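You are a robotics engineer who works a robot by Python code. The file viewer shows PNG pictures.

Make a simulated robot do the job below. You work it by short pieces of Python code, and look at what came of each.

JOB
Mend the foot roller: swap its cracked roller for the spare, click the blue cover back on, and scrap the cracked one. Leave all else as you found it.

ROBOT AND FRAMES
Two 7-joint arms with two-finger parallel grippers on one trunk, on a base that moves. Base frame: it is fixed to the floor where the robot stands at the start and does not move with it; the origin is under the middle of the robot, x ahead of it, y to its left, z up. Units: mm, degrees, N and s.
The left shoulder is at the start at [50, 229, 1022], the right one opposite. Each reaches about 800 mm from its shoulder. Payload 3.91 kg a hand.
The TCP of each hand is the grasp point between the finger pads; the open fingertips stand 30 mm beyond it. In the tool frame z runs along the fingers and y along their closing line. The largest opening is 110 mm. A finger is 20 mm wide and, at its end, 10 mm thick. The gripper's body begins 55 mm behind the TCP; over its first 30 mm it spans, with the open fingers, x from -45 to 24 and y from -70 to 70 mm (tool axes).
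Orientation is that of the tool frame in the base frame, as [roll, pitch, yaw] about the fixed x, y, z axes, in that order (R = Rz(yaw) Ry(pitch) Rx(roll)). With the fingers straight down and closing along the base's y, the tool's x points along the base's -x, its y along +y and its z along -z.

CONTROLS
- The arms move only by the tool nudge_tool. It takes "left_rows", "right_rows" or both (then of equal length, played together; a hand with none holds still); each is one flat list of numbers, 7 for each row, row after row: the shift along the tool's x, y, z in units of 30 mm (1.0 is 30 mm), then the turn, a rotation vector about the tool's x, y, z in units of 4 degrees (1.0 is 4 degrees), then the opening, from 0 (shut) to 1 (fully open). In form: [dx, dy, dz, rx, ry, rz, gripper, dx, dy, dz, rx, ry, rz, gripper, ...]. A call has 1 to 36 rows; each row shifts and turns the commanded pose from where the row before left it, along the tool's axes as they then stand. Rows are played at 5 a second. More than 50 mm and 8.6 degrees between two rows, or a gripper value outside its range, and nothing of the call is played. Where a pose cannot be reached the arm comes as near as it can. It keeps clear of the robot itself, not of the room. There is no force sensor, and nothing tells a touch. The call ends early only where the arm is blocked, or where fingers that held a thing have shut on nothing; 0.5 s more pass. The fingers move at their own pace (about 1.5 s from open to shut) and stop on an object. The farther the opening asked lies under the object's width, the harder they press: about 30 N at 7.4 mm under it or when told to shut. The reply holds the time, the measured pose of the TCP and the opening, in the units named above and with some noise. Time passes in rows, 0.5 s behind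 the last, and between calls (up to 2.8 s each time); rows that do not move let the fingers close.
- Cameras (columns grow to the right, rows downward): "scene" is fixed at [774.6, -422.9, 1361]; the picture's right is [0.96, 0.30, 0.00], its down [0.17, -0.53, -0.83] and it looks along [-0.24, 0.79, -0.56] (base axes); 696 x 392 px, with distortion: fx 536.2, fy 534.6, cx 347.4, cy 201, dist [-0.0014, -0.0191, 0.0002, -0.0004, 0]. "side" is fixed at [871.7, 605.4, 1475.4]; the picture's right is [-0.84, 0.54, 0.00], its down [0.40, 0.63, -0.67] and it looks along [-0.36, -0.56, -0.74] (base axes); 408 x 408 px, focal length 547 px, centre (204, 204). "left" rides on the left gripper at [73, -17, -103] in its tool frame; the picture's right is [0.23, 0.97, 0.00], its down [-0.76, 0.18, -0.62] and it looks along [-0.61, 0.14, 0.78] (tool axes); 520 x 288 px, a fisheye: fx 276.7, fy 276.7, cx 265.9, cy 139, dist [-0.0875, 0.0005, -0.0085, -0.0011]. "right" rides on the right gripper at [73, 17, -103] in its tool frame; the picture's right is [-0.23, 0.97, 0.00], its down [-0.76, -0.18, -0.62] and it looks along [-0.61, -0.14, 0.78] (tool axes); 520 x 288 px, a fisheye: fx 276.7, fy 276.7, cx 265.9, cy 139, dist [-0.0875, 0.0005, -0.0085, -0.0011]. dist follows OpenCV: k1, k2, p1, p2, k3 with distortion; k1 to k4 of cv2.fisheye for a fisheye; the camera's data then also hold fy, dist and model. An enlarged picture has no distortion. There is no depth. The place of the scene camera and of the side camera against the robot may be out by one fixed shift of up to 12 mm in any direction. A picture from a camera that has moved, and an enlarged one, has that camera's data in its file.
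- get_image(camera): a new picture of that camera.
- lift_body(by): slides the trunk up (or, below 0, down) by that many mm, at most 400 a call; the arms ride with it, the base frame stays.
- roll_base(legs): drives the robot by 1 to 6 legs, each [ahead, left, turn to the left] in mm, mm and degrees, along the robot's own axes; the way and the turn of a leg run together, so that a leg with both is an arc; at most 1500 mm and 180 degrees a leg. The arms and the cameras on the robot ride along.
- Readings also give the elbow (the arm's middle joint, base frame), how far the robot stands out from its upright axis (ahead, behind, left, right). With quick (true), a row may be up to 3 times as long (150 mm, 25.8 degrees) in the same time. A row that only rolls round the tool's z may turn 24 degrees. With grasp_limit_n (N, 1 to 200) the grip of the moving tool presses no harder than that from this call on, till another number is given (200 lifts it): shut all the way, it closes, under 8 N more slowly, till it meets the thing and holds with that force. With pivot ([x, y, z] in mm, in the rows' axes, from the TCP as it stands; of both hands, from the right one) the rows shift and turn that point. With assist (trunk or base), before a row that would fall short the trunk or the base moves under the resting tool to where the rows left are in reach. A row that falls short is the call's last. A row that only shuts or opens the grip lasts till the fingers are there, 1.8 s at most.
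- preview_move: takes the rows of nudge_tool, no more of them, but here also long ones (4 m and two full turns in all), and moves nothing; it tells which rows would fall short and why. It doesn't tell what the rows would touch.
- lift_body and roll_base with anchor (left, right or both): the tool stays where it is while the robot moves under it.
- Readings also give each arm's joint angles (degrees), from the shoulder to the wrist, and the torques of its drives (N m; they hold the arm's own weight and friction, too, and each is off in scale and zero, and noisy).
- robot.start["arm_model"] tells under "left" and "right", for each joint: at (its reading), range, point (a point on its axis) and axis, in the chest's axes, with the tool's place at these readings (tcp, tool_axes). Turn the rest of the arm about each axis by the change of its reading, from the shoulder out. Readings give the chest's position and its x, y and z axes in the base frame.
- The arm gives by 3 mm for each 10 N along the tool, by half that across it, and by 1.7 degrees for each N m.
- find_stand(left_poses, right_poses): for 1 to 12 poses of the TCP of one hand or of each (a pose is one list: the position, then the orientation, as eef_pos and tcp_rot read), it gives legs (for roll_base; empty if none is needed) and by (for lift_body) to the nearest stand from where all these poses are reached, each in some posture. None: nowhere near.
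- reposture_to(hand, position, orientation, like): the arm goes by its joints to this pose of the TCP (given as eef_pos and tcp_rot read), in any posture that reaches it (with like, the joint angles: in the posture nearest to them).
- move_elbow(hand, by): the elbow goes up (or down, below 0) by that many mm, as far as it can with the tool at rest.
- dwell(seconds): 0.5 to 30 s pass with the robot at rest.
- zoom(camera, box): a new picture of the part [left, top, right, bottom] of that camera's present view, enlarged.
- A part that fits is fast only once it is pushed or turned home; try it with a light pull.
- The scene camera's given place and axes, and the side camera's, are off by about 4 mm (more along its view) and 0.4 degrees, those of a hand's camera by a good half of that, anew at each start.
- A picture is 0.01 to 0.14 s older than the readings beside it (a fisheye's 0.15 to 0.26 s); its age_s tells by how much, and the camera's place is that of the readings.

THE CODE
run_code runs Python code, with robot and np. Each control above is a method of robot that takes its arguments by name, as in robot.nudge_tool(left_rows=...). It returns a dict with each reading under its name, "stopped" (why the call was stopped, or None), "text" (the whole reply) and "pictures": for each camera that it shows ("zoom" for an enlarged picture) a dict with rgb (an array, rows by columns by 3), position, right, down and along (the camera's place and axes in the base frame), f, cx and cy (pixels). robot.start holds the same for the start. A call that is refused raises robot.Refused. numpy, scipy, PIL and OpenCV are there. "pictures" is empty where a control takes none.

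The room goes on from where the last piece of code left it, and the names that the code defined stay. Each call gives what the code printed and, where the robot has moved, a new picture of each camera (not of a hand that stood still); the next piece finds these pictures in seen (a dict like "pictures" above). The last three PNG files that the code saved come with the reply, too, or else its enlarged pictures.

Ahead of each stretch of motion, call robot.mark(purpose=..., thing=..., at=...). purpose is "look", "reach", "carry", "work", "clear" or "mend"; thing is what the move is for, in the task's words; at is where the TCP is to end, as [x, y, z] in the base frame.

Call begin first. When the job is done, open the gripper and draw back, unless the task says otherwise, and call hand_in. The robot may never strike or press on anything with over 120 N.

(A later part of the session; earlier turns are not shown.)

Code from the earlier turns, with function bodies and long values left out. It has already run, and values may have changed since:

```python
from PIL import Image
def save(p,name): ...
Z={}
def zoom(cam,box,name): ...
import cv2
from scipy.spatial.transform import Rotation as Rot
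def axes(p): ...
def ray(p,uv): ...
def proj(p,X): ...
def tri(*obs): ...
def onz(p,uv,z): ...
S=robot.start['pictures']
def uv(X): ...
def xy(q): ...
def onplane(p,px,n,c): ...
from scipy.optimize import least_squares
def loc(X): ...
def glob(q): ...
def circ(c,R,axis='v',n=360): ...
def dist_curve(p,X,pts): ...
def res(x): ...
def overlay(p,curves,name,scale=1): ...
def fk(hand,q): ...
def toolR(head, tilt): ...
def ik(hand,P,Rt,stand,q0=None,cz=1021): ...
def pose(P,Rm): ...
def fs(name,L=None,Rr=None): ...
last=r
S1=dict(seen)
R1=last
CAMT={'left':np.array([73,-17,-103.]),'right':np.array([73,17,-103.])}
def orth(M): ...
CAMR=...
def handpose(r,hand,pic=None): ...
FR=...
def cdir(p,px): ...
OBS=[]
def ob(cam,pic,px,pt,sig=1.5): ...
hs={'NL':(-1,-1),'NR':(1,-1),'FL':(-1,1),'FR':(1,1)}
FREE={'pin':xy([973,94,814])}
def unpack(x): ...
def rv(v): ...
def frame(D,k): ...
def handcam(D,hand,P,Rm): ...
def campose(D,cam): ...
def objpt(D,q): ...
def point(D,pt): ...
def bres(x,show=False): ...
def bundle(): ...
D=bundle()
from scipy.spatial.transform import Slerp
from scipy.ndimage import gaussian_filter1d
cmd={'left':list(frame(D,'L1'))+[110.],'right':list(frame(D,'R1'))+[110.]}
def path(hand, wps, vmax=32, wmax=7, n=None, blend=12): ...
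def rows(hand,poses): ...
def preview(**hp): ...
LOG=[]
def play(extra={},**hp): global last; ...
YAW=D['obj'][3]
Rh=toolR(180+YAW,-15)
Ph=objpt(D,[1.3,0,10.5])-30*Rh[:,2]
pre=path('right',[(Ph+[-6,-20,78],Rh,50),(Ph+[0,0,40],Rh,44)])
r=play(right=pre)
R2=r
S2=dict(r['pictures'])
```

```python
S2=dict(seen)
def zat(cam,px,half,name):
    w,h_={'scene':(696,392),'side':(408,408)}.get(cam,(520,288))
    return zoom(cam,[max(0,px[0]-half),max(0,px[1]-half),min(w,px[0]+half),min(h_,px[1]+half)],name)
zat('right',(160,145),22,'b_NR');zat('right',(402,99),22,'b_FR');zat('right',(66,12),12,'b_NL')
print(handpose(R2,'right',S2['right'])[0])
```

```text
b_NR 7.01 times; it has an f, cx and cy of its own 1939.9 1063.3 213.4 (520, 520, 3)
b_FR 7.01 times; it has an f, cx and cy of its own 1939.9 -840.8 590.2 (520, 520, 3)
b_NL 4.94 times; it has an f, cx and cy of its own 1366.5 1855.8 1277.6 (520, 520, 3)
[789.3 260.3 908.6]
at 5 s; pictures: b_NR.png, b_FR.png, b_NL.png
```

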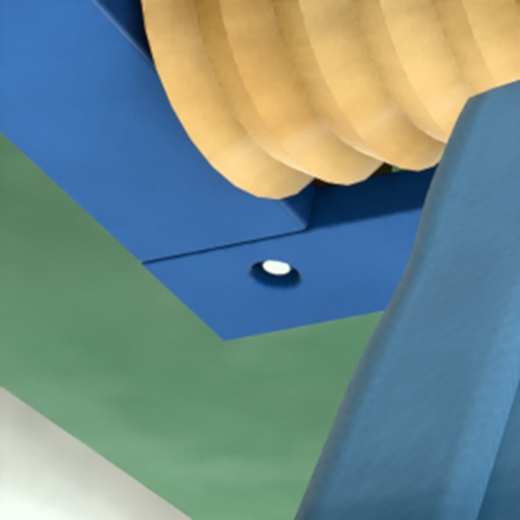

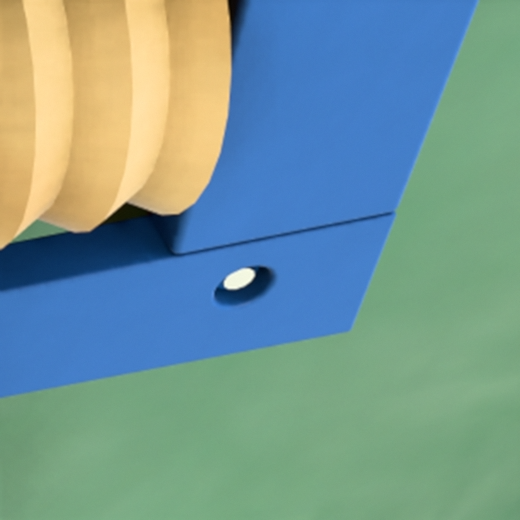

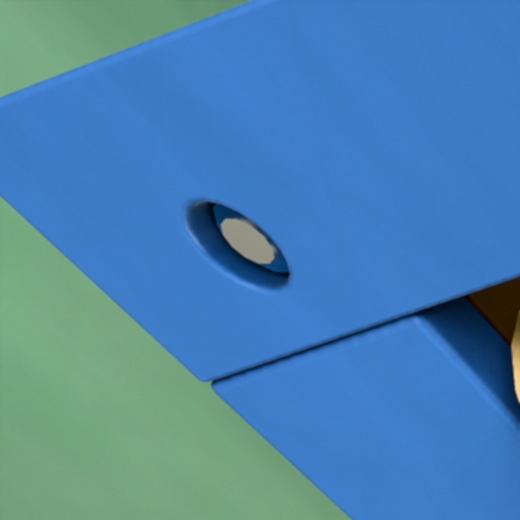

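```python
FR['R2']=('right',)+handpose(R2,'right',S2['right'])
ob('R2','b_NR',(275.5,273.5),('hole','NR'));ob('R2','b_FR',(244.5,285.5),('hole','FR'));ob('R2','b_NL',(238.5,245),('hole','NL'))
ob('R2','b_NR',(226,340),('corner','NR'));ob('R2','b_FR',(351,331),('corner','FR'))
ob('side','b_d',(95,176),('tool','R2',(-10,-22.35,30)),2);ob('side','b_d',(147,142),('tool','R2',(10,-22.35,30)),2);ob('scene','b_s',(311,134),('tool','R2',(10,22.35,30)),2)
ob('R2','b_r',(166,262),('tool','R2',(10,-22.35,30)),2);ob('R2','b_r',(194,338),('tool','R2',(-10,-22.35,30)),2);ob('R2','b_r',(389,213),('tool','R2',(10,22.35,30)),2)
D=bundle()
def toloc(X): return (np.array(X)-D['obj'][:3])@rv([0,0,D['obj'][3]])
P,Rm=frame(D,'R2'); print('tip local',toloc(P+30*Rm[:,2]),'frame-cmd',P-cmd['right'][0])
def cal(p,cam):
    q=dict(p); o,A=campose(D,cam); q['position']=o; q['right'],q['down'],q['along']=A; return q
print('handle far top corners',[toloc(onz(cal(Z['b_r'],'R2'),px,D['obj'][2]+20)) for px in[(264,302),(333,288)]])
```

```text
L1 c_l1 ('tool', 'L1', (-10, -55, 30)) 0.34 mm
L1 c_l2 ('tool', 'L1', (10, 55, 30)) 0.31 mm
L1 c_l2 ('tool', 'L1', (-10, 55, 30)) 0.33 mm
R1 c_r1 ('tool', 'R1', (10, -55, 30)) 0.34 mm
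R1 c_r1 ('tool', 'R1', (-10, -55, 30)) 0.48 mm
R1 c_r2 ('tool', 'R1', (10, 55, 30)) 0.36 mm
R1 c_r2 ('tool', 'R1', (-10, 55, 30)) 0.82 mm
scene a_rf ('tool', 'R1', (0, -63, 29.3)) 1.26 mm
R2 b_r ('tool', 'R2', (-10, -22.35, 30)) 0.99 mm
R2 b_r ('tool', 'R2', (10, 22.35, 30)) 0.76 mm
obj [795.03 260.07 827.06  16.31  92.88 126.81 105.71 142.47]
common [-3.21 -3.39 -3.42]
scene [ 0.21 -2.91  1.13  0.1   0.01  0.21]
side [-0.79  2.14 -1.8  -0.07  0.11  0.01]
left [ 0.27  1.13  3.73 -0.09  0.06 -0.09]
right [ 1.47  1.32 -2.82  0.15 -0.42 -0.25]
L0 [ 0.7   0.01 -0.04 -0.   -0.01 -0.  ]
R0 [ 0.55  0.42 -0.12 -0.    0.    0.  ]
L1 [-0.03 -0.11 -0.37  0.    0.01 -0.  ]
R1 [-0.17 -0.44  0.14  0.03 -0.01 -0.01]
R2 [-1.2   0.15  0.42 -0.01 -0.    0.01]
f_pin [913.54 372.09 808.97]
sd obj [0.57 0.45 0.55 0.08 0.23 0.26 0.27 0.29] cost 41.181710514688746
tip local [ 1.3  2.4 53. ] frame-cmd [-0.3  1.9  2.4]
handle far top corners [array([ 39.3, -10.8,  20. ]), array([39.4,  8.8, 20. ])]
at 5 s; pictures: none, as the robot has not moved
```

```python
cmd['right'][0]=cmd['right'][0]+np.array([0,1.8,2.0])
Ph=objpt(D,[1.3,0,10.5])-30*Rh[:,2]
ps=path('right',[(Ph,Rh,30)],n=4)+[(Ph,Rh,0)]
r=play(right=ps); R3=r
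zoom('scene',[445,200,545,270],'c_s')
zoom('side',[60,290,160,390],'c_d')
zoom('right',[190,30,320,150],'c_r')
```

```text
t 6.4 stopped None chest [228.4, 154.7, 1022.4]
right pos [789.6 258.1 866.4] err [ 0.8 -0.2 -0.1] rot err [0.31, -0.01, 0.11] gap 19.2 
  q [90.5, -4.8, -85.2, 56.8, -103.1, 83.9, -132.5] tq [14.64, 1.41, 4.21, -0.37, -0.65, 0.18, 0.06] elbow [592.5, -13.8, 1026.5]
c_s 5.54 times; it has an f, cx and cy of its own 2971.3 -470.8 5.4 (390, 696, 3)
c_d 4.08 times; it has an f, cx and cy of its own 2230.6 587.5 -350.9 (408, 408, 3)
c_r 3.62 times; it has an f, cx and cy of its own 1002.3 305.9 459.0 (520, 520, 3)
at 6 s; pictures: scene, right, side, c_s.png, c_d.png, c_r.png
```

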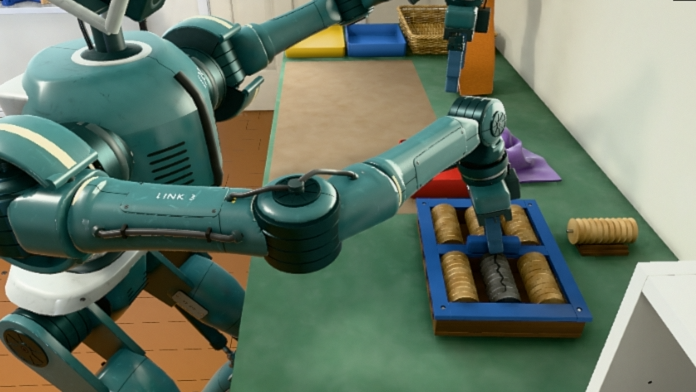

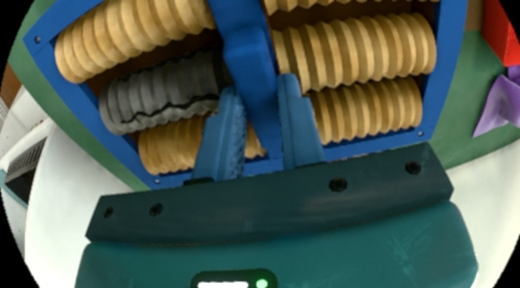

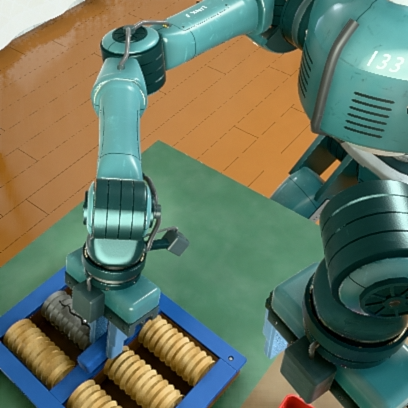

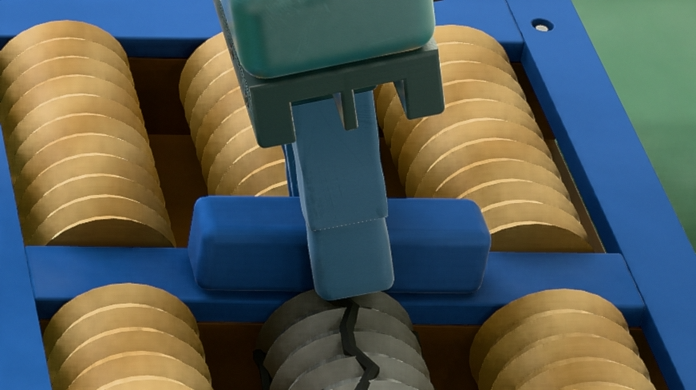

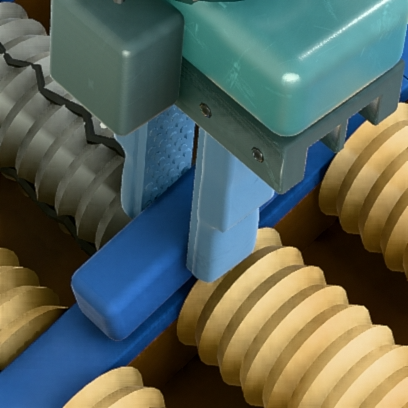

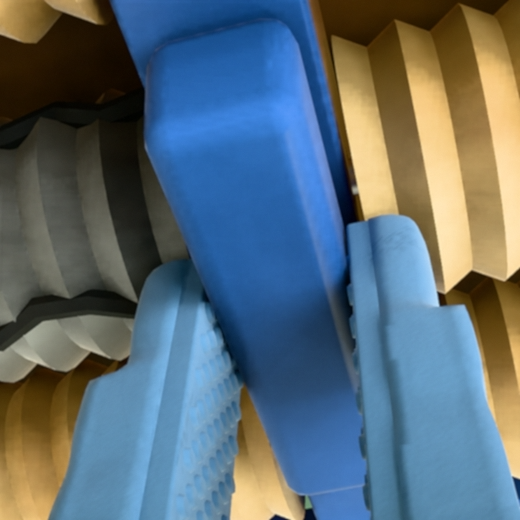

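```python
S3=dict(seen)
import io,contextlib
def quiet(f,*a,**k):
    with contextlib.redirect_stdout(io.StringIO()): return f(*a,**k)
def zq(cam,box): return robot.zoom(camera=cam,box=box)['pictures']['zoom']
BOX={'rNR':('right',[135,159,179,203]),'rFR':('right',[398,111,442,155]),'rNL':('right',[26,27,50,51]),'rH':('right',[190,30,320,150]),
     'sNL':('scene',[420,280,520,345]),'sNR':('scene',[510,280,610,345]),'sF':('scene',[410,180,550,250]),'dNL':('side',[60,230,140,310]),'dFL':('side',[180,325,260,405])}
def snap(): return {k:zq(*v) for k,v in BOX.items()}
ref=snap()
robot.mark(purpose='work',thing='blue cover',at=[float(a) for a in Ph+[0,0,22]])
r=play(right=path('right',[(Ph+[0,0,22],Rh,0)],n=6)); R4=r
now=snap()
Image.fromarray(np.vstack([np.hstack([q['sNL']['rgb'],q['sNR']['rgb']]) for q in(ref,now)])).save('o1.png')
Image.fromarray(np.vstack([np.hstack([q[k]['rgb'] for k in('rNR','rH','rFR')]) for q in(ref,now)])).save('o2.png')
```

```text
t 8.0 stopped stopped in row 6 (right hand): the held thing left the tool; the commanded pose is now the measured one chest [228.7, 154.5, 1022.4]
right pos [789.7 257.2 887. ] err [ 0.9 -1.1 -1.5] rot err [0.15, -0.16, -0.14] gap 0.1 
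  q [92.6, -5.0, -84.1, 56.2, -101.9, 85.7, -133.1] tq [15.45, -0.45, 5.38, 0.43, -0.25, -0.1, 0.02] elbow [594.9, -15.2, 1038.6]
at 8 s; pictures: scene, right, side, o1.png, o2.png
```

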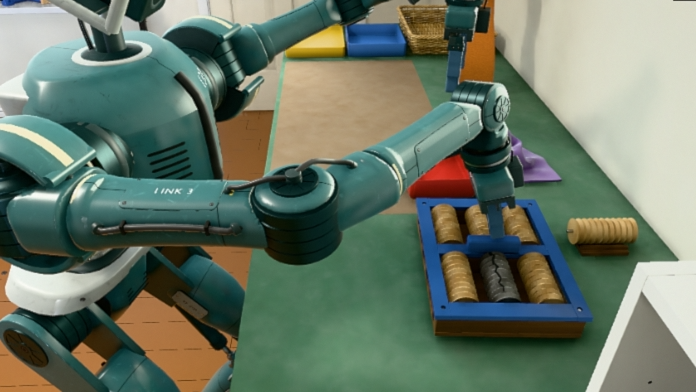

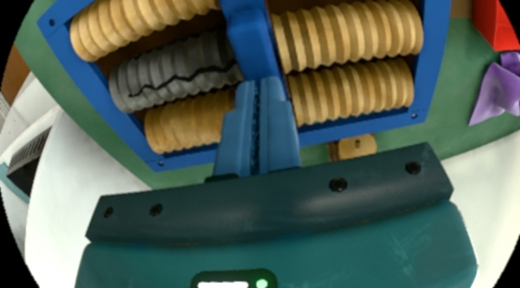

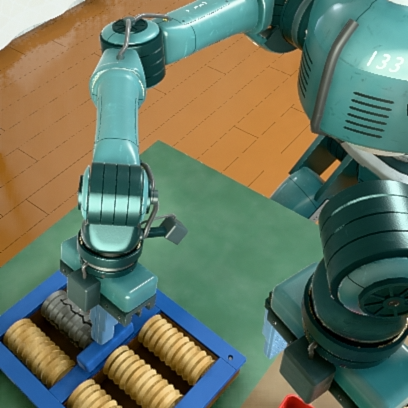

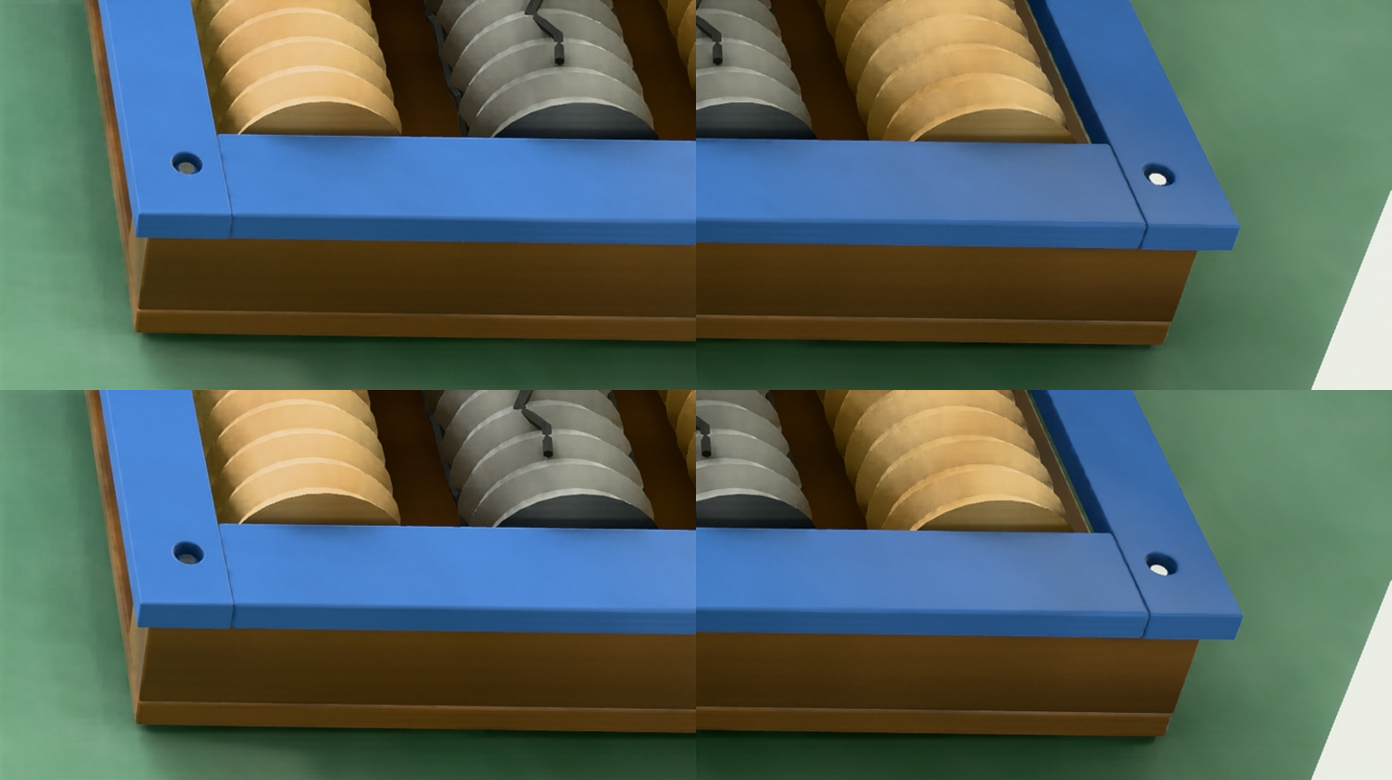

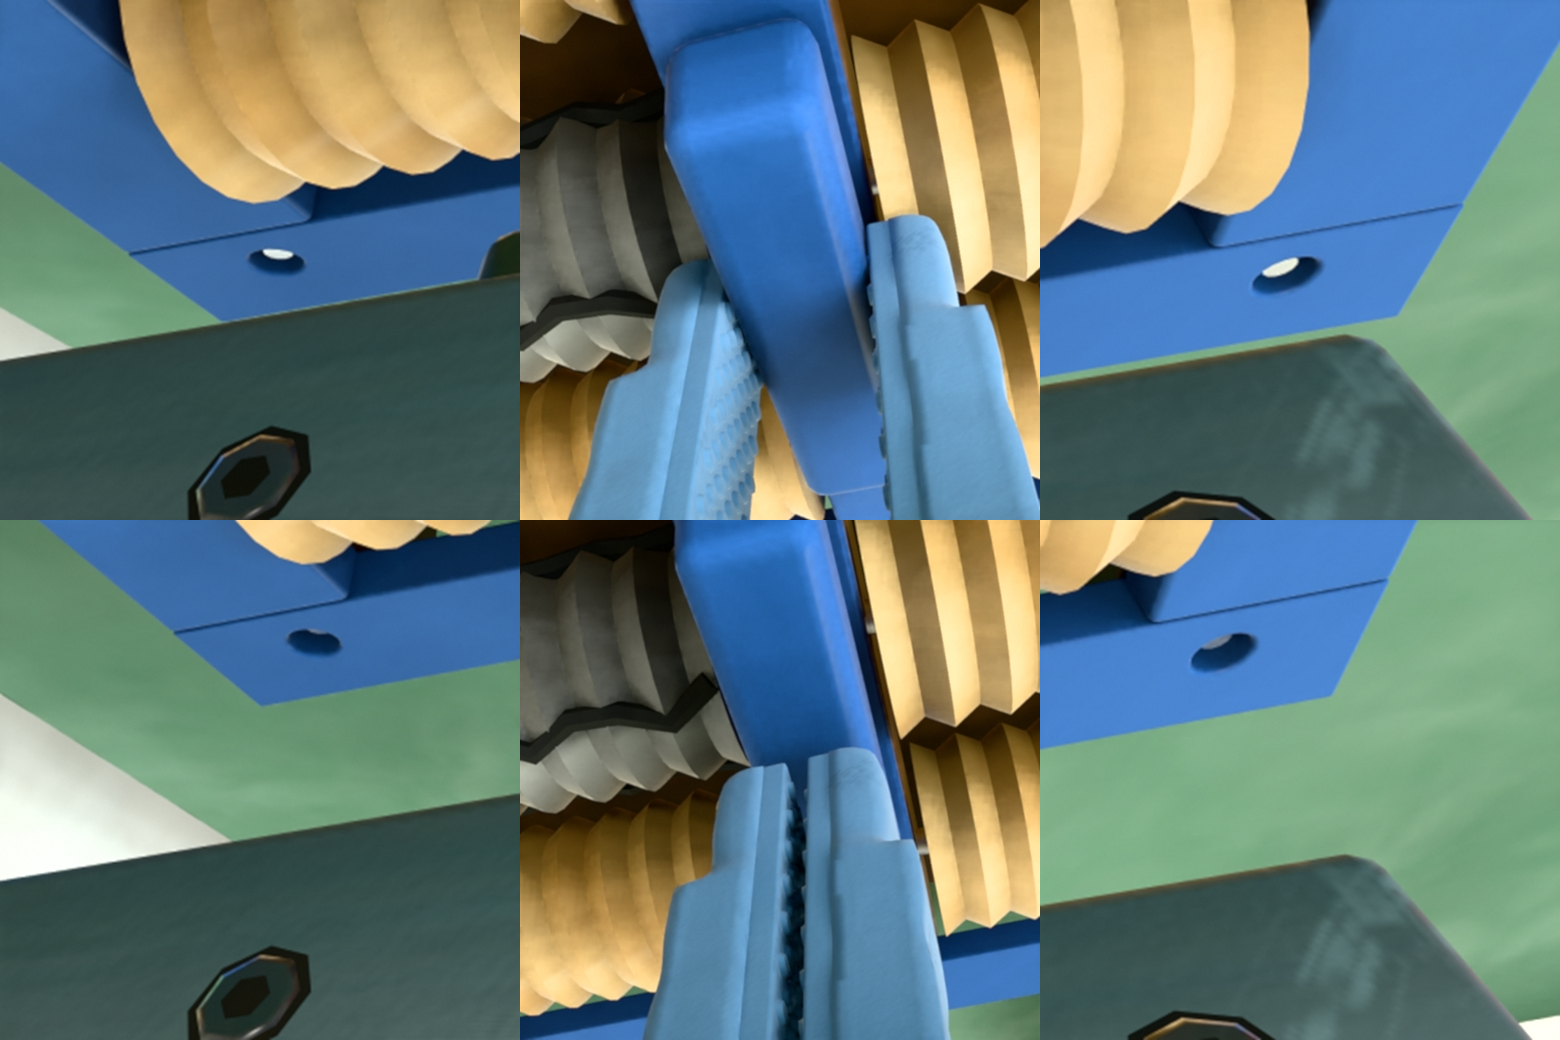

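```python
def crop(p,c,half,k=4):
    im=p['rgb']; M=np.array([[k,0,-(c[0]-half)*k+(k-1)/2],[0,k,-(c[1]-half)*k+(k-1)/2]],float)
    return cv2.warpAffine(im,M,(2*half*k,2*half*k),flags=cv2.INTER_CUBIC)
HC=[('sNL',(170,200)),('sNR',(495,210)),('sF',(62,135)),('sF',(596,142)),('dNL',(188,100)),('dFL',(295,195))]
def holes(q): return np.hstack([crop(q[k],c,55,3) for k,c in HC])
Image.fromarray(np.vstack([holes(ref),holes(now)])).save('o1.png')
FR['R3']=('right',)+handpose(R3,'right',S3['right'])
ob('R3',ref['rNR'],(277,261),('hole','NR'));ob('R3',ref['rFR'],(247.5,275),('hole','FR'));ob('R3',ref['rFR'],(357,317),('corner','FR'))
D=quiet(bundle)
P,Rm=frame(D,'R3'); print('tip local',toloc(P+30*Rm[:,2]))
def box(lo,hi):
    x0,y0,z0=lo;x1,y1,z1=hi
    return np.array([(x0,y0,z0),(x1,y0,z0),(x1,y1,z0),(x0,y1,z0),(x0,y0,z0),(x0,y0,z1),(x1,y0,z1),(x1,y0,z0),(x1,y0,z1),(x1,y1,z1),(x1,y1,z0),(x1,y1,z1),(x0,y1,z1),(x0,y1,z0),(x0,y1,z1),(x0,y0,z1)],float)
def fingers(P,Rm,g): return [P+box((-10,s*g/2,4),(10,s*(g/2+10),30))@Rm.T for s in(-1,1)]
cur=[objpt(D,box((-40,-10,0),(40,10,21)))]+fingers(P,Rm,19.2)
overlay(cal(Z['c_d'],'side'),cur,'o2.png',2); overlay(cal(Z['c_s'],'scene'),cur,'o3.png',2)
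```

```text
tip local [ 1.  -0.3 10.1]
at 8 s; pictures: o1.png, o2.png, o3.png
```

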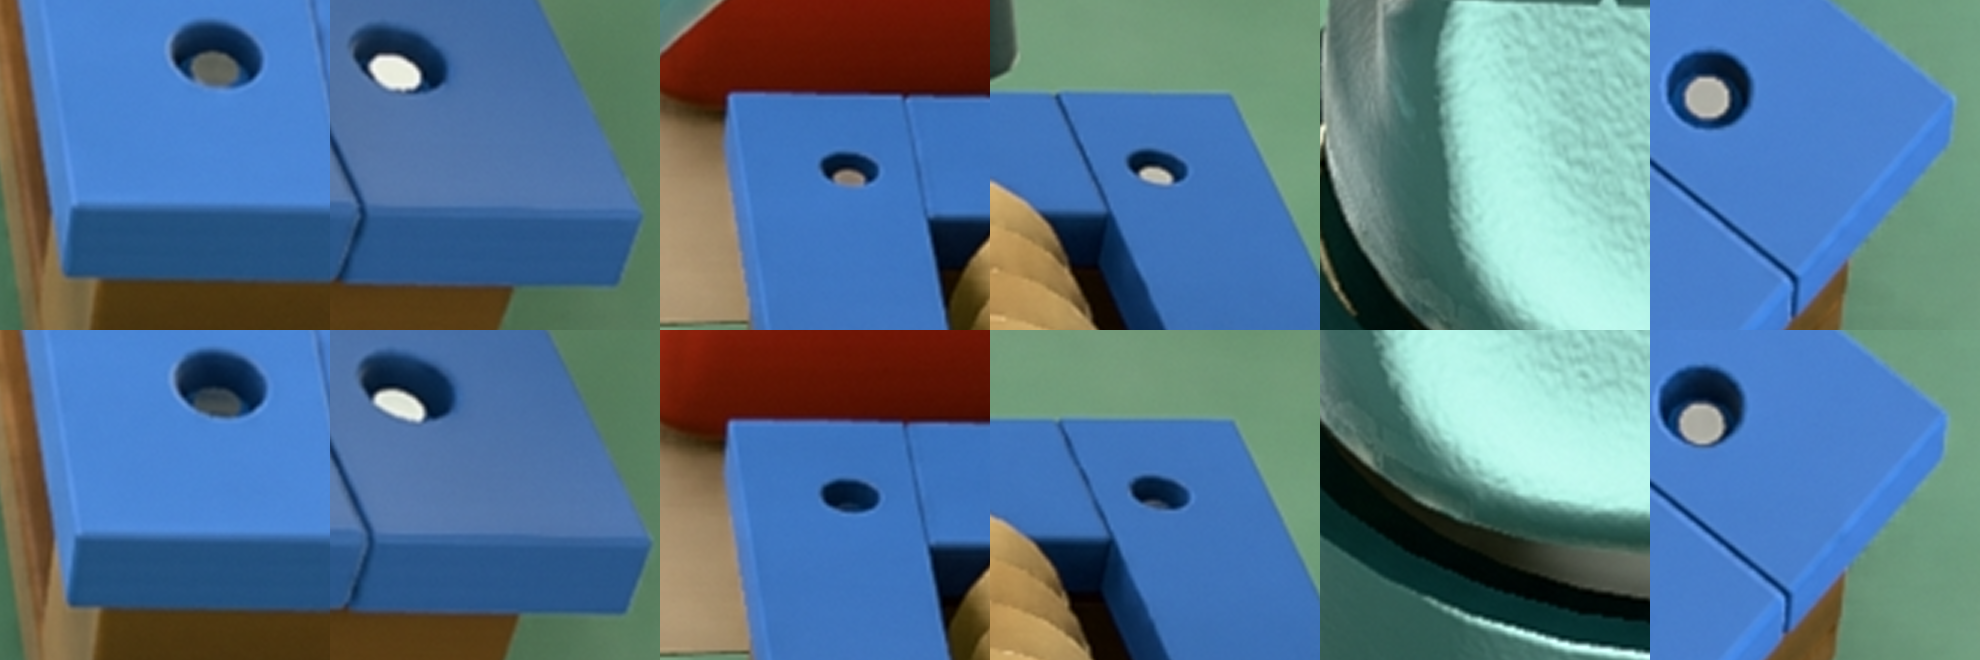

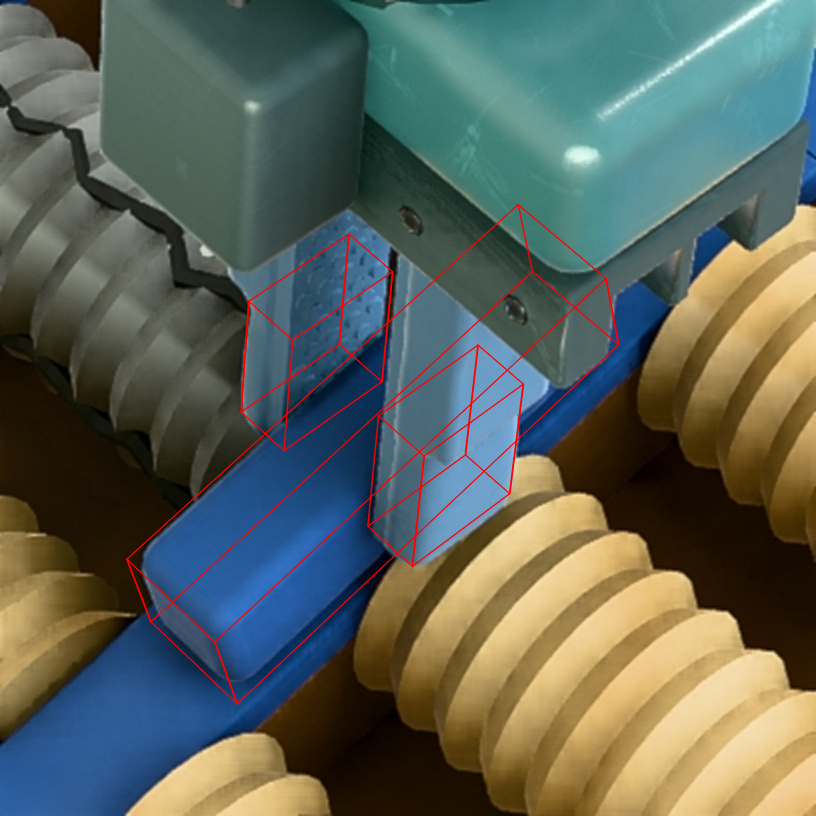

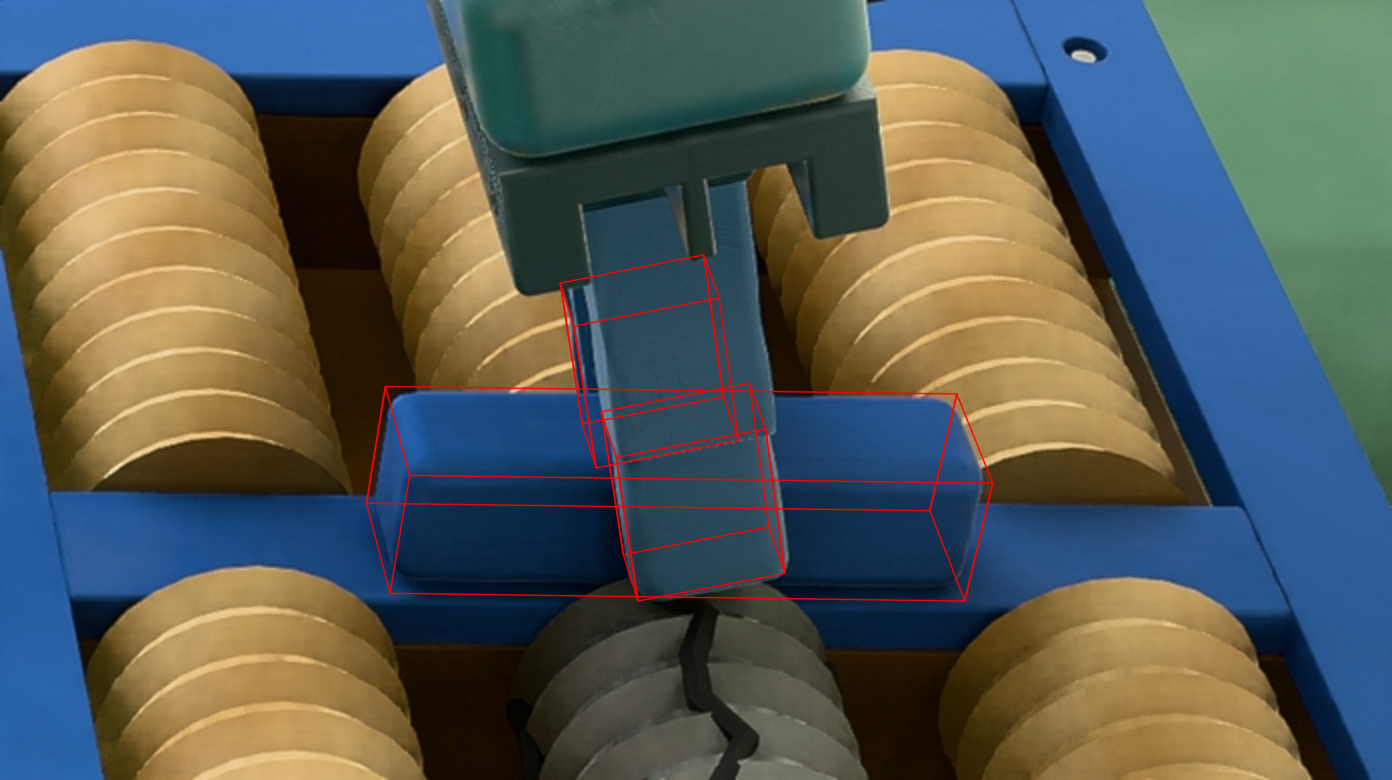

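```python
S4=dict(seen)
P4,Rm4=handpose(R4,'right',S4['right']); print(P4, toloc(P4+30*Rm4[:,2]))
cmd['right']=[P4,Rm4,0.]
YAW=D['obj'][3]
Rg=toolR(90+YAW,15)
def tipat(q,Rm): return objpt(D,q)-30*Rm[:,2]
Rmid=Slerp([0,1],Rot.from_matrix([Rm4,Rg]))(0.4).as_matrix()
Pg=tipat([0,1.7,5.3],Rg)
pre=path('right',[(tipat([0,0,48],Rmid),Rmid,60),(tipat([0,1.7,36],Rg),Rg,98)],wmax=8); print(len(pre))
for P,Rm,g in pre: print(min(toloc(f)[:,2].min() for f in fingers(P,Rm,g)).round(1),end=' ')
st=[228.6,154.4,2.07]
print(ik('right',Pg,Rg,st,[90,-10,-85,40,-100,85,-50]))
preview(right=pre+[(Pg,Rg,98),(Pg+[0,0,50],Rg,98),(xy([615,-197,915]),Rg,98)]);
```

```text
[791.  257.  887.3] [ 2.7 -1.9 31.5]
14
29.9 32.0 35.0 37.9 40.8 42.4 41.1 38.7 36.7 35.2 34.1 33.5 33.4 33.4 (array([ 88.1,  -9.6, -76.1,  34.4, -89.7,  89.1, -60.5]), 0.0, 595)
every row is in reach
at 8 s; pictures: scene, side
```

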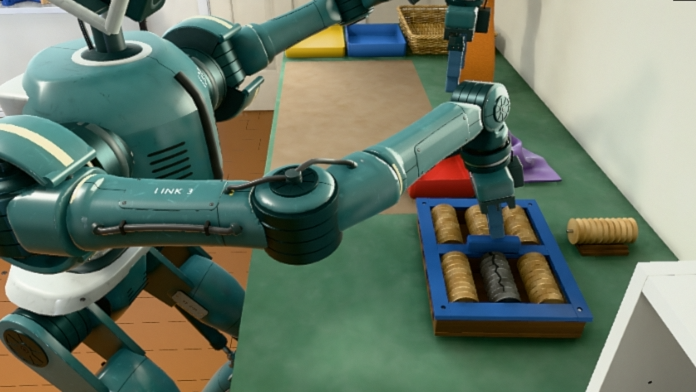

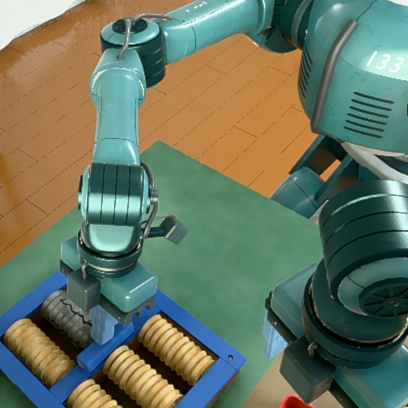

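```python
robot.mark(purpose='mend',thing='blue cover',at=[float(a) for a in Pg])
r=play(right=pre); R5=r
S5={'right':robot.get_image(camera='right')['pictures']['right']}
FR['R5']=('right',)+handpose(R5,'right',S5['right']); D['R5']=np.zeros(6)
P,Rm=frame(D,'R5'); print('tip',toloc(P+30*Rm[:,2]),P-cmd['right'][0])
def holecirc(z=0): 
    t=np.linspace(0,2*np.pi,30); o=D['obj']
    return [objpt(D,np.c_[a*o[4]+3.7*np.cos(t),b*o[5]+3.7*np.sin(t),z+0*t]) for a,b in hs.values()]
cur=[objpt(D,box((-40,-10,1),(40,10,22)))]+fingers(P,Rm,r['right_finger_gap'])+holecirc(1)
Z['e_s']=zq('scene',[445,190,545,265]);Z['e_d']=zq('side',[55,280,165,390]);Z['e_r']=zq('right',[130,0,400,170])
overlay(cal(Z['e_s'],'scene'),cur,'o1.png',2);overlay(cal(Z['e_d'],'side'),cur,'o2.png',2);overlay(cal(Z['e_r'],'R5'),cur,'o3.png',2)
```

```text
t 11.3 stopped None chest [228.7, 154.5, 1022.4]
right pos [797.4 253.6 892. ] err [ 0.3 -0.9  0.1] rot err [-0.07, -0.12, 0.05] gap 98.9 
  q [90.8, -10.3, -74.3, 33.0, -89.6, 91.8, -60.6] tq [15.41, 0.41, 3.55, 1.42, 0.21, -0.08, 0.08] elbow [583.2, 12.1, 1030.0]
tip [-0.1  1.2 36.2] [-0.1 -0.4  0.2]
at 11 s; pictures: scene, right, side, o1.png, o2.png, o3.png
```

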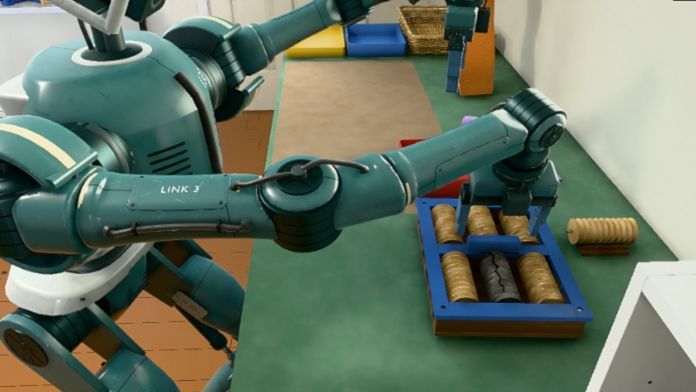

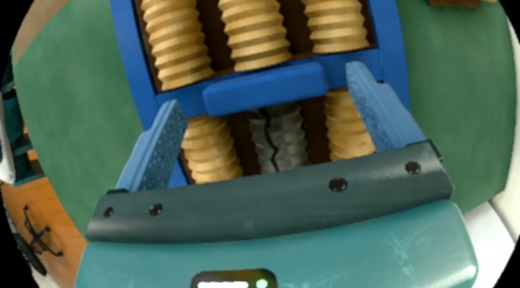

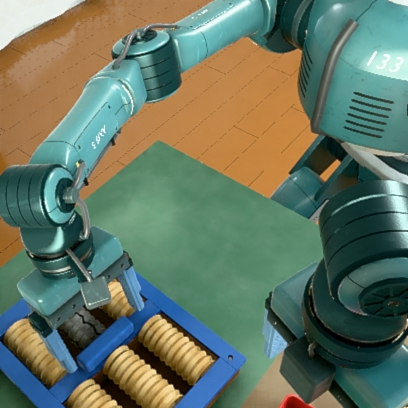

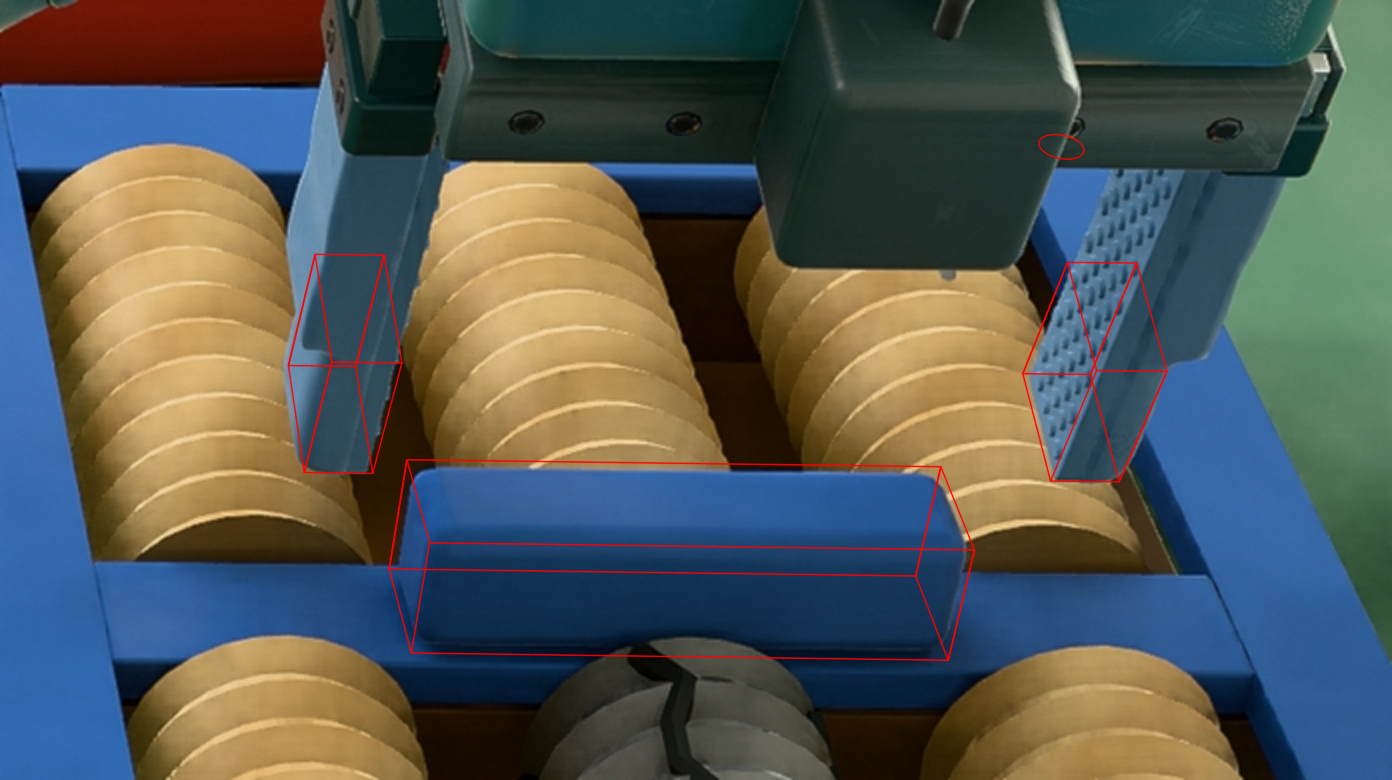

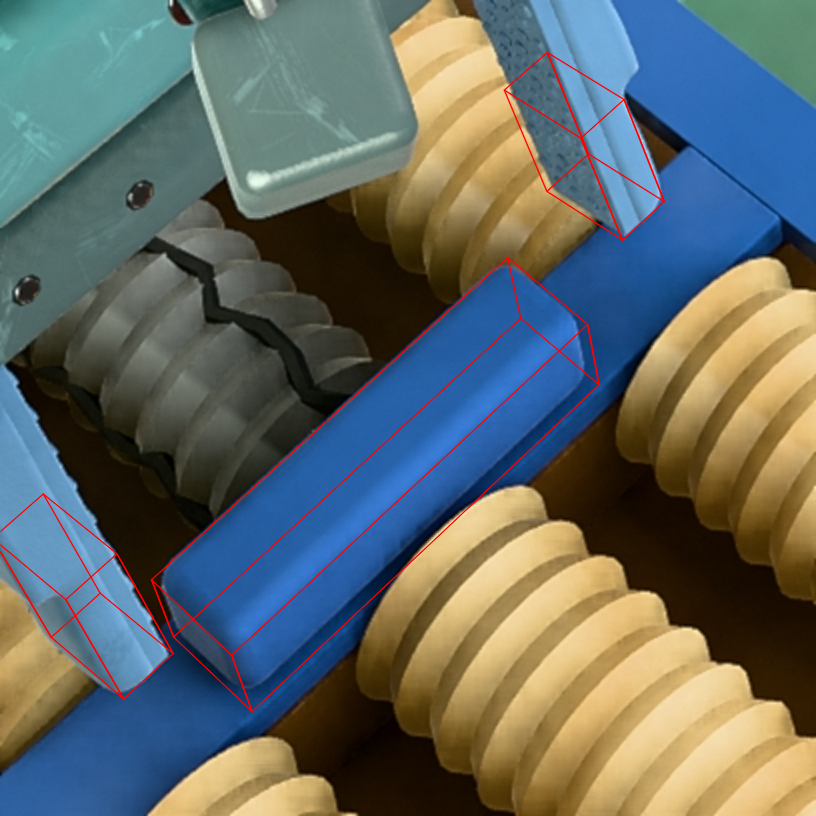

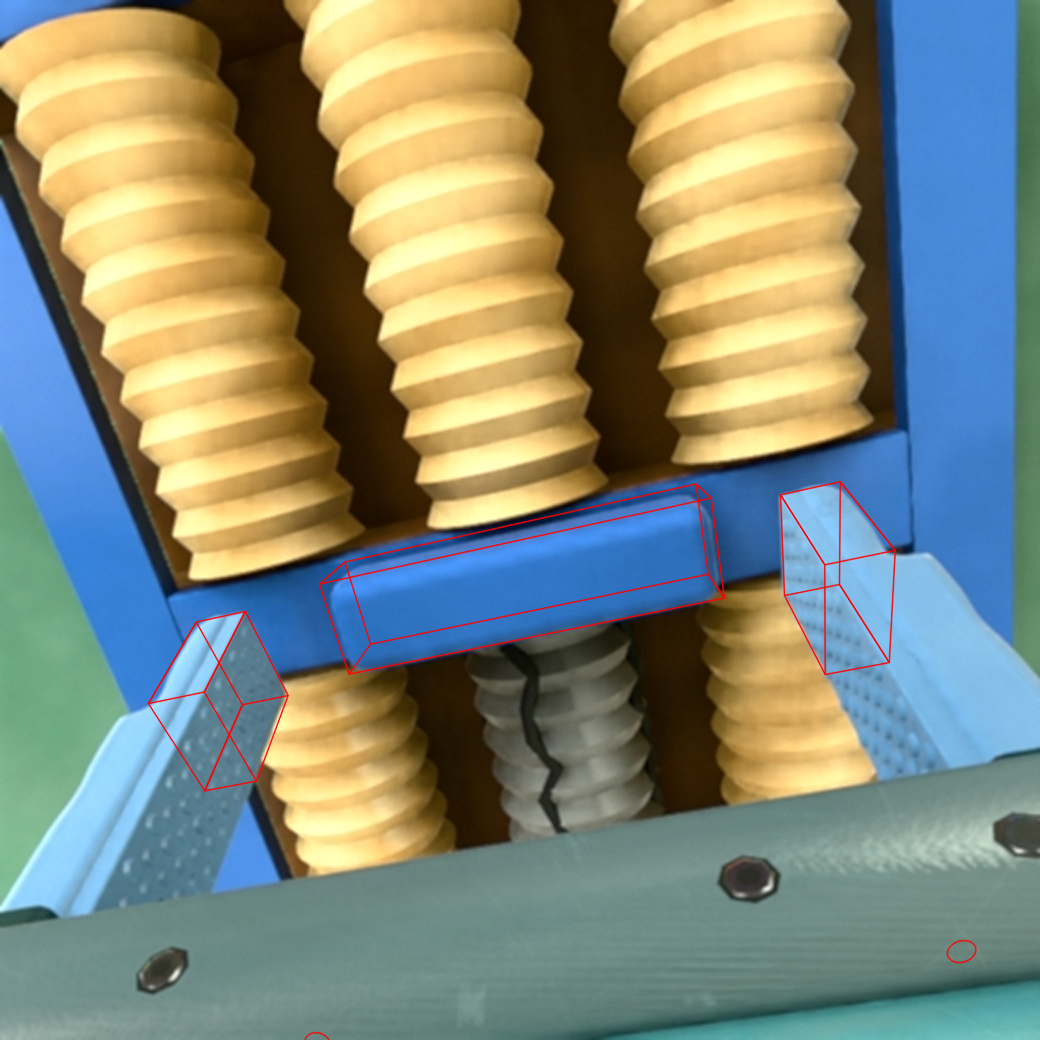

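```python
Pg=tipat([0.3,1.5,5.2],Rg)
r=play(right=path('right',[(Pg,Rg,92)],n=4)+[(Pg,Rg,0)]); R6=r
BOX['rH']=('right',[150,30,380,180]); BOX['sH']=('scene',[445,200,545,270]); BOX['dH']=('side',[55,280,165,390])
for k in('rNR','rFR','rNL'): BOX.pop(k)
ref2=snap()
FR['R6']=('right',)+handpose(R6,'right',ref2['rH']); D['R6']=np.zeros(6)
P,Rm=frame(D,'R6'); print('tip',toloc(P+30*Rm[:,2]),P-cmd['right'][0])
Image.fromarray(np.vstack([holes(ref),holes(now),holes(ref2)])).save('o1.png')
save(ref2['sH'],'o2.png');save(ref2['rH'],'o3.png')
```

```text
t 13.5 stopped None chest [228.7, 154.6, 1022.4]
right pos [797.3 254.4 861.9] err [-0.1  0.   0.8] rot err [-0.07, -0.12, 0.05] gap 79.5 
  q [87.7, -9.7, -75.5, 34.2, -90.6, 89.1, -60.8] tq [16.25, -0.19, 4.02, 1.64, 0.2, -0.06, 0.07] elbow [586.5, 12.5, 1014.8]
tip [1.  1.1 5.5] [ 0.7 -0.1  0.4]
at 14 s; pictures: scene, right, side, o1.png, o2.png, o3.png
```

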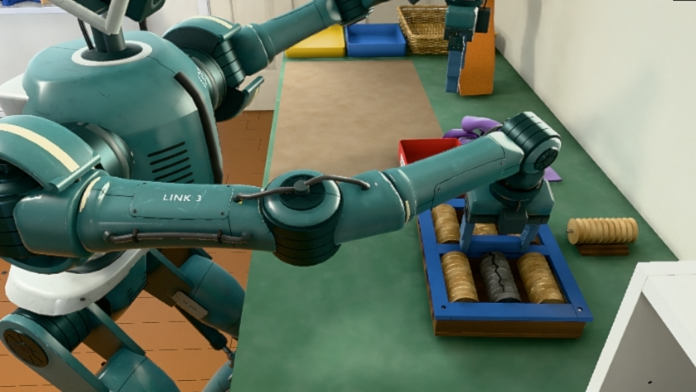

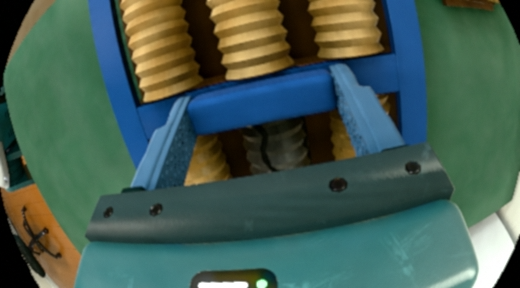

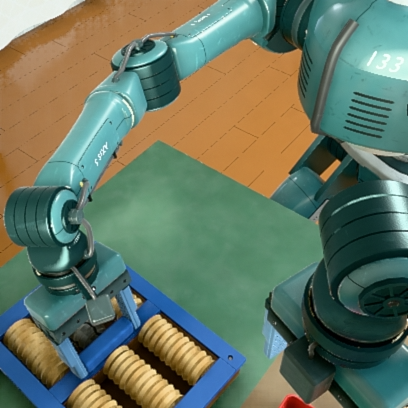

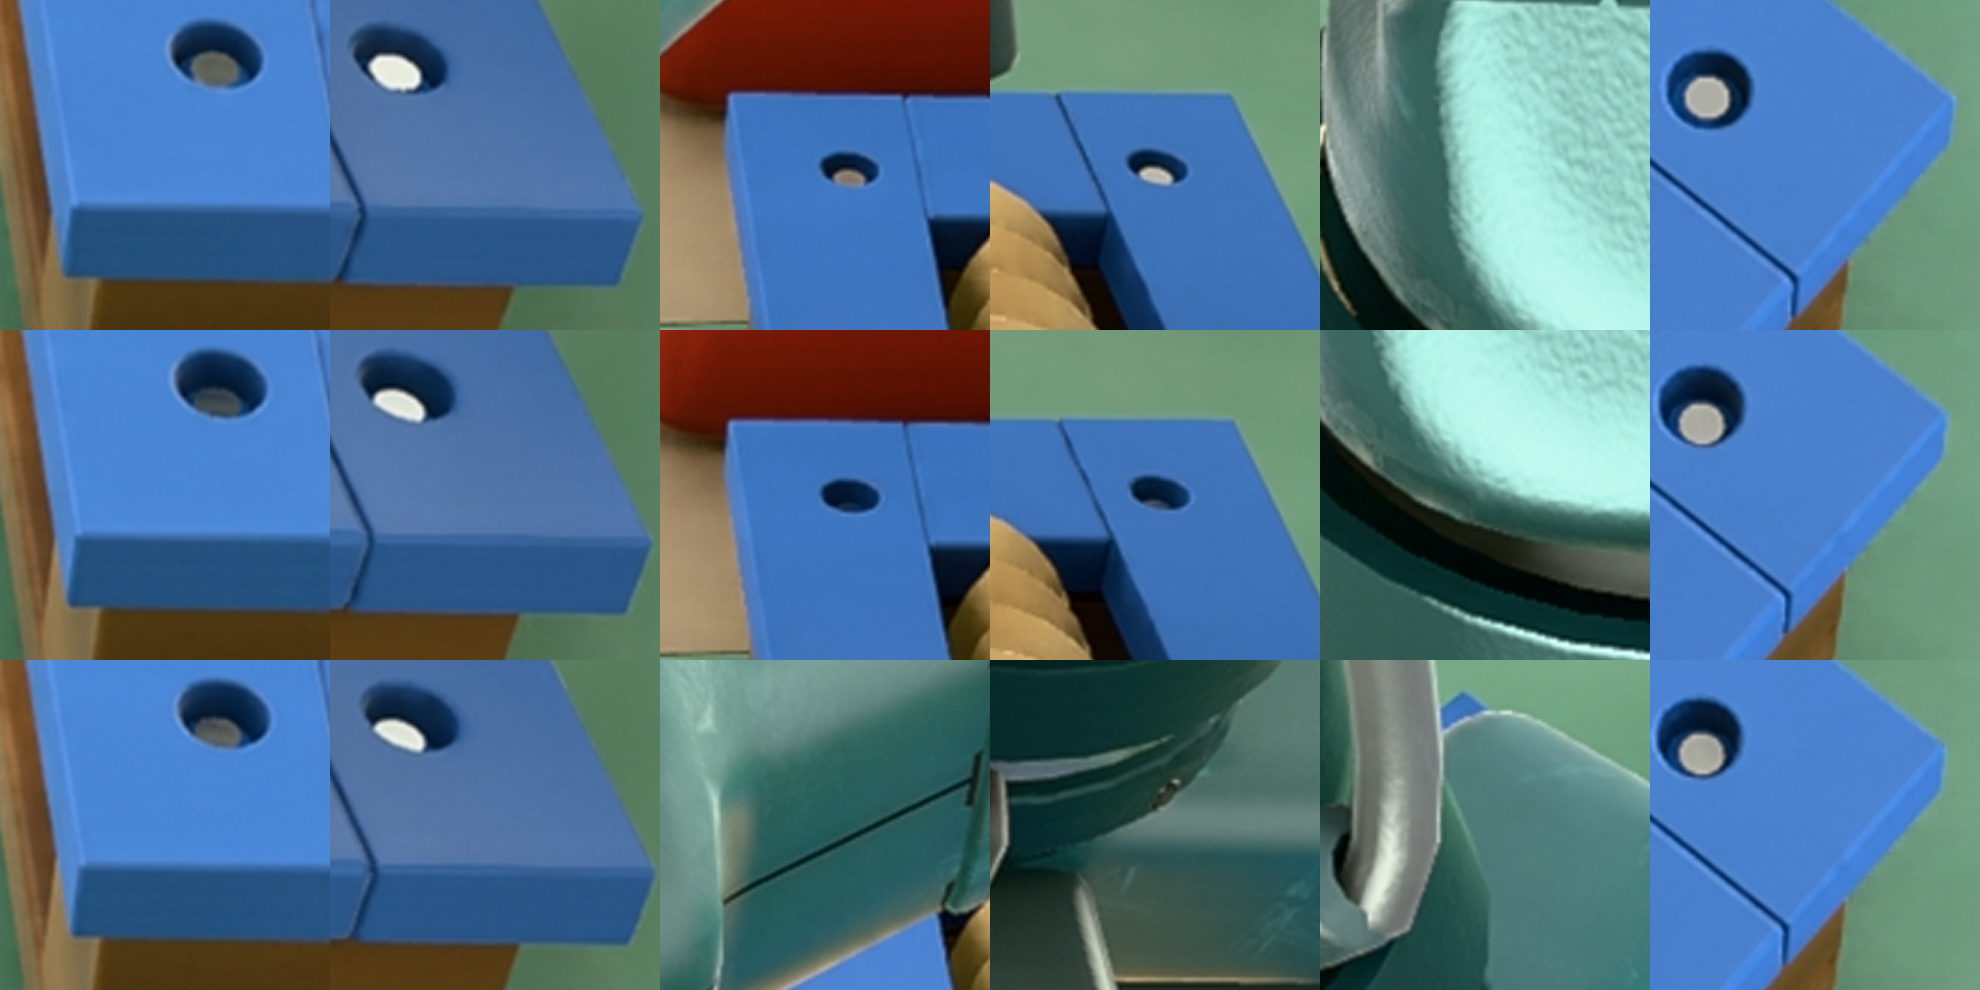

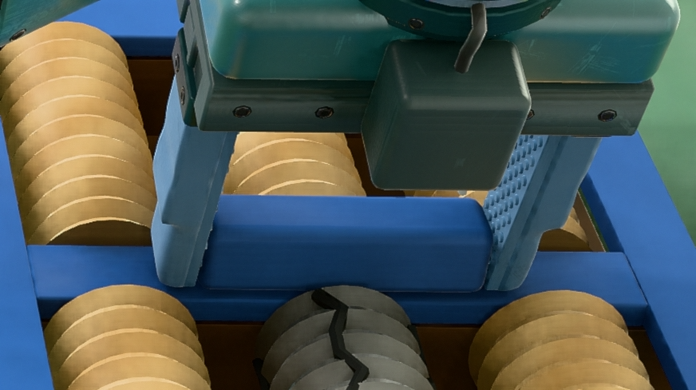

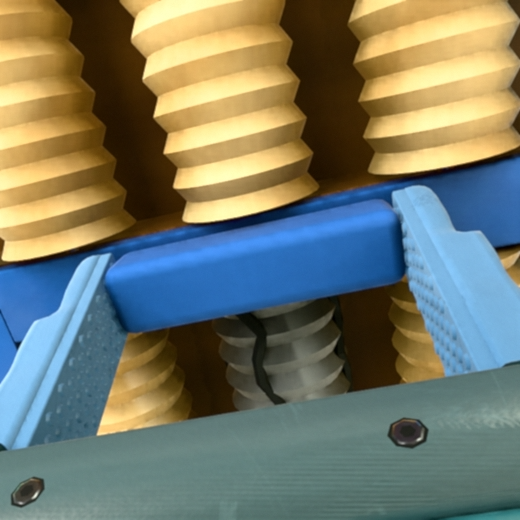

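```python
robot.mark(purpose='work',thing='blue cover',at=[float(a) for a in Pg+[0,0,14]])
r=play(right=path('right',[(Pg+[0,0,14],Rg,0)],n=5)); R7=r
now2=snap()
Image.fromarray(np.vstack([np.hstack([q['sNL']['rgb'],q['sNR']['rgb']]) for q in(ref2,now2)])).save('o1.png')
Image.fromarray(np.hstack([q['rH']['rgb'] for q in(ref2,now2)])).save('o2.png')
Image.fromarray(np.hstack([q['dFL']['rgb'] for q in(ref2,now2)])).save('o3.png')
```

```text
t 15.0 stopped None chest [228.9, 154.5, 1022.4]
right pos [796.1 254.5 875.3] err [-1.3  0.1  0.2] rot err [-0.1, -0.03, 0.08] gap 79.5 
  q [89.1, -9.9, -75.0, 33.8, -90.0, 90.4, -60.6] tq [16.7, -0.88, 4.4, 1.56, 0.34, -0.16, 0.04] elbow [589.6, 11.5, 1025.5]
at 15 s; pictures: scene, right, side, o1.png, o2.png, o3.png
```

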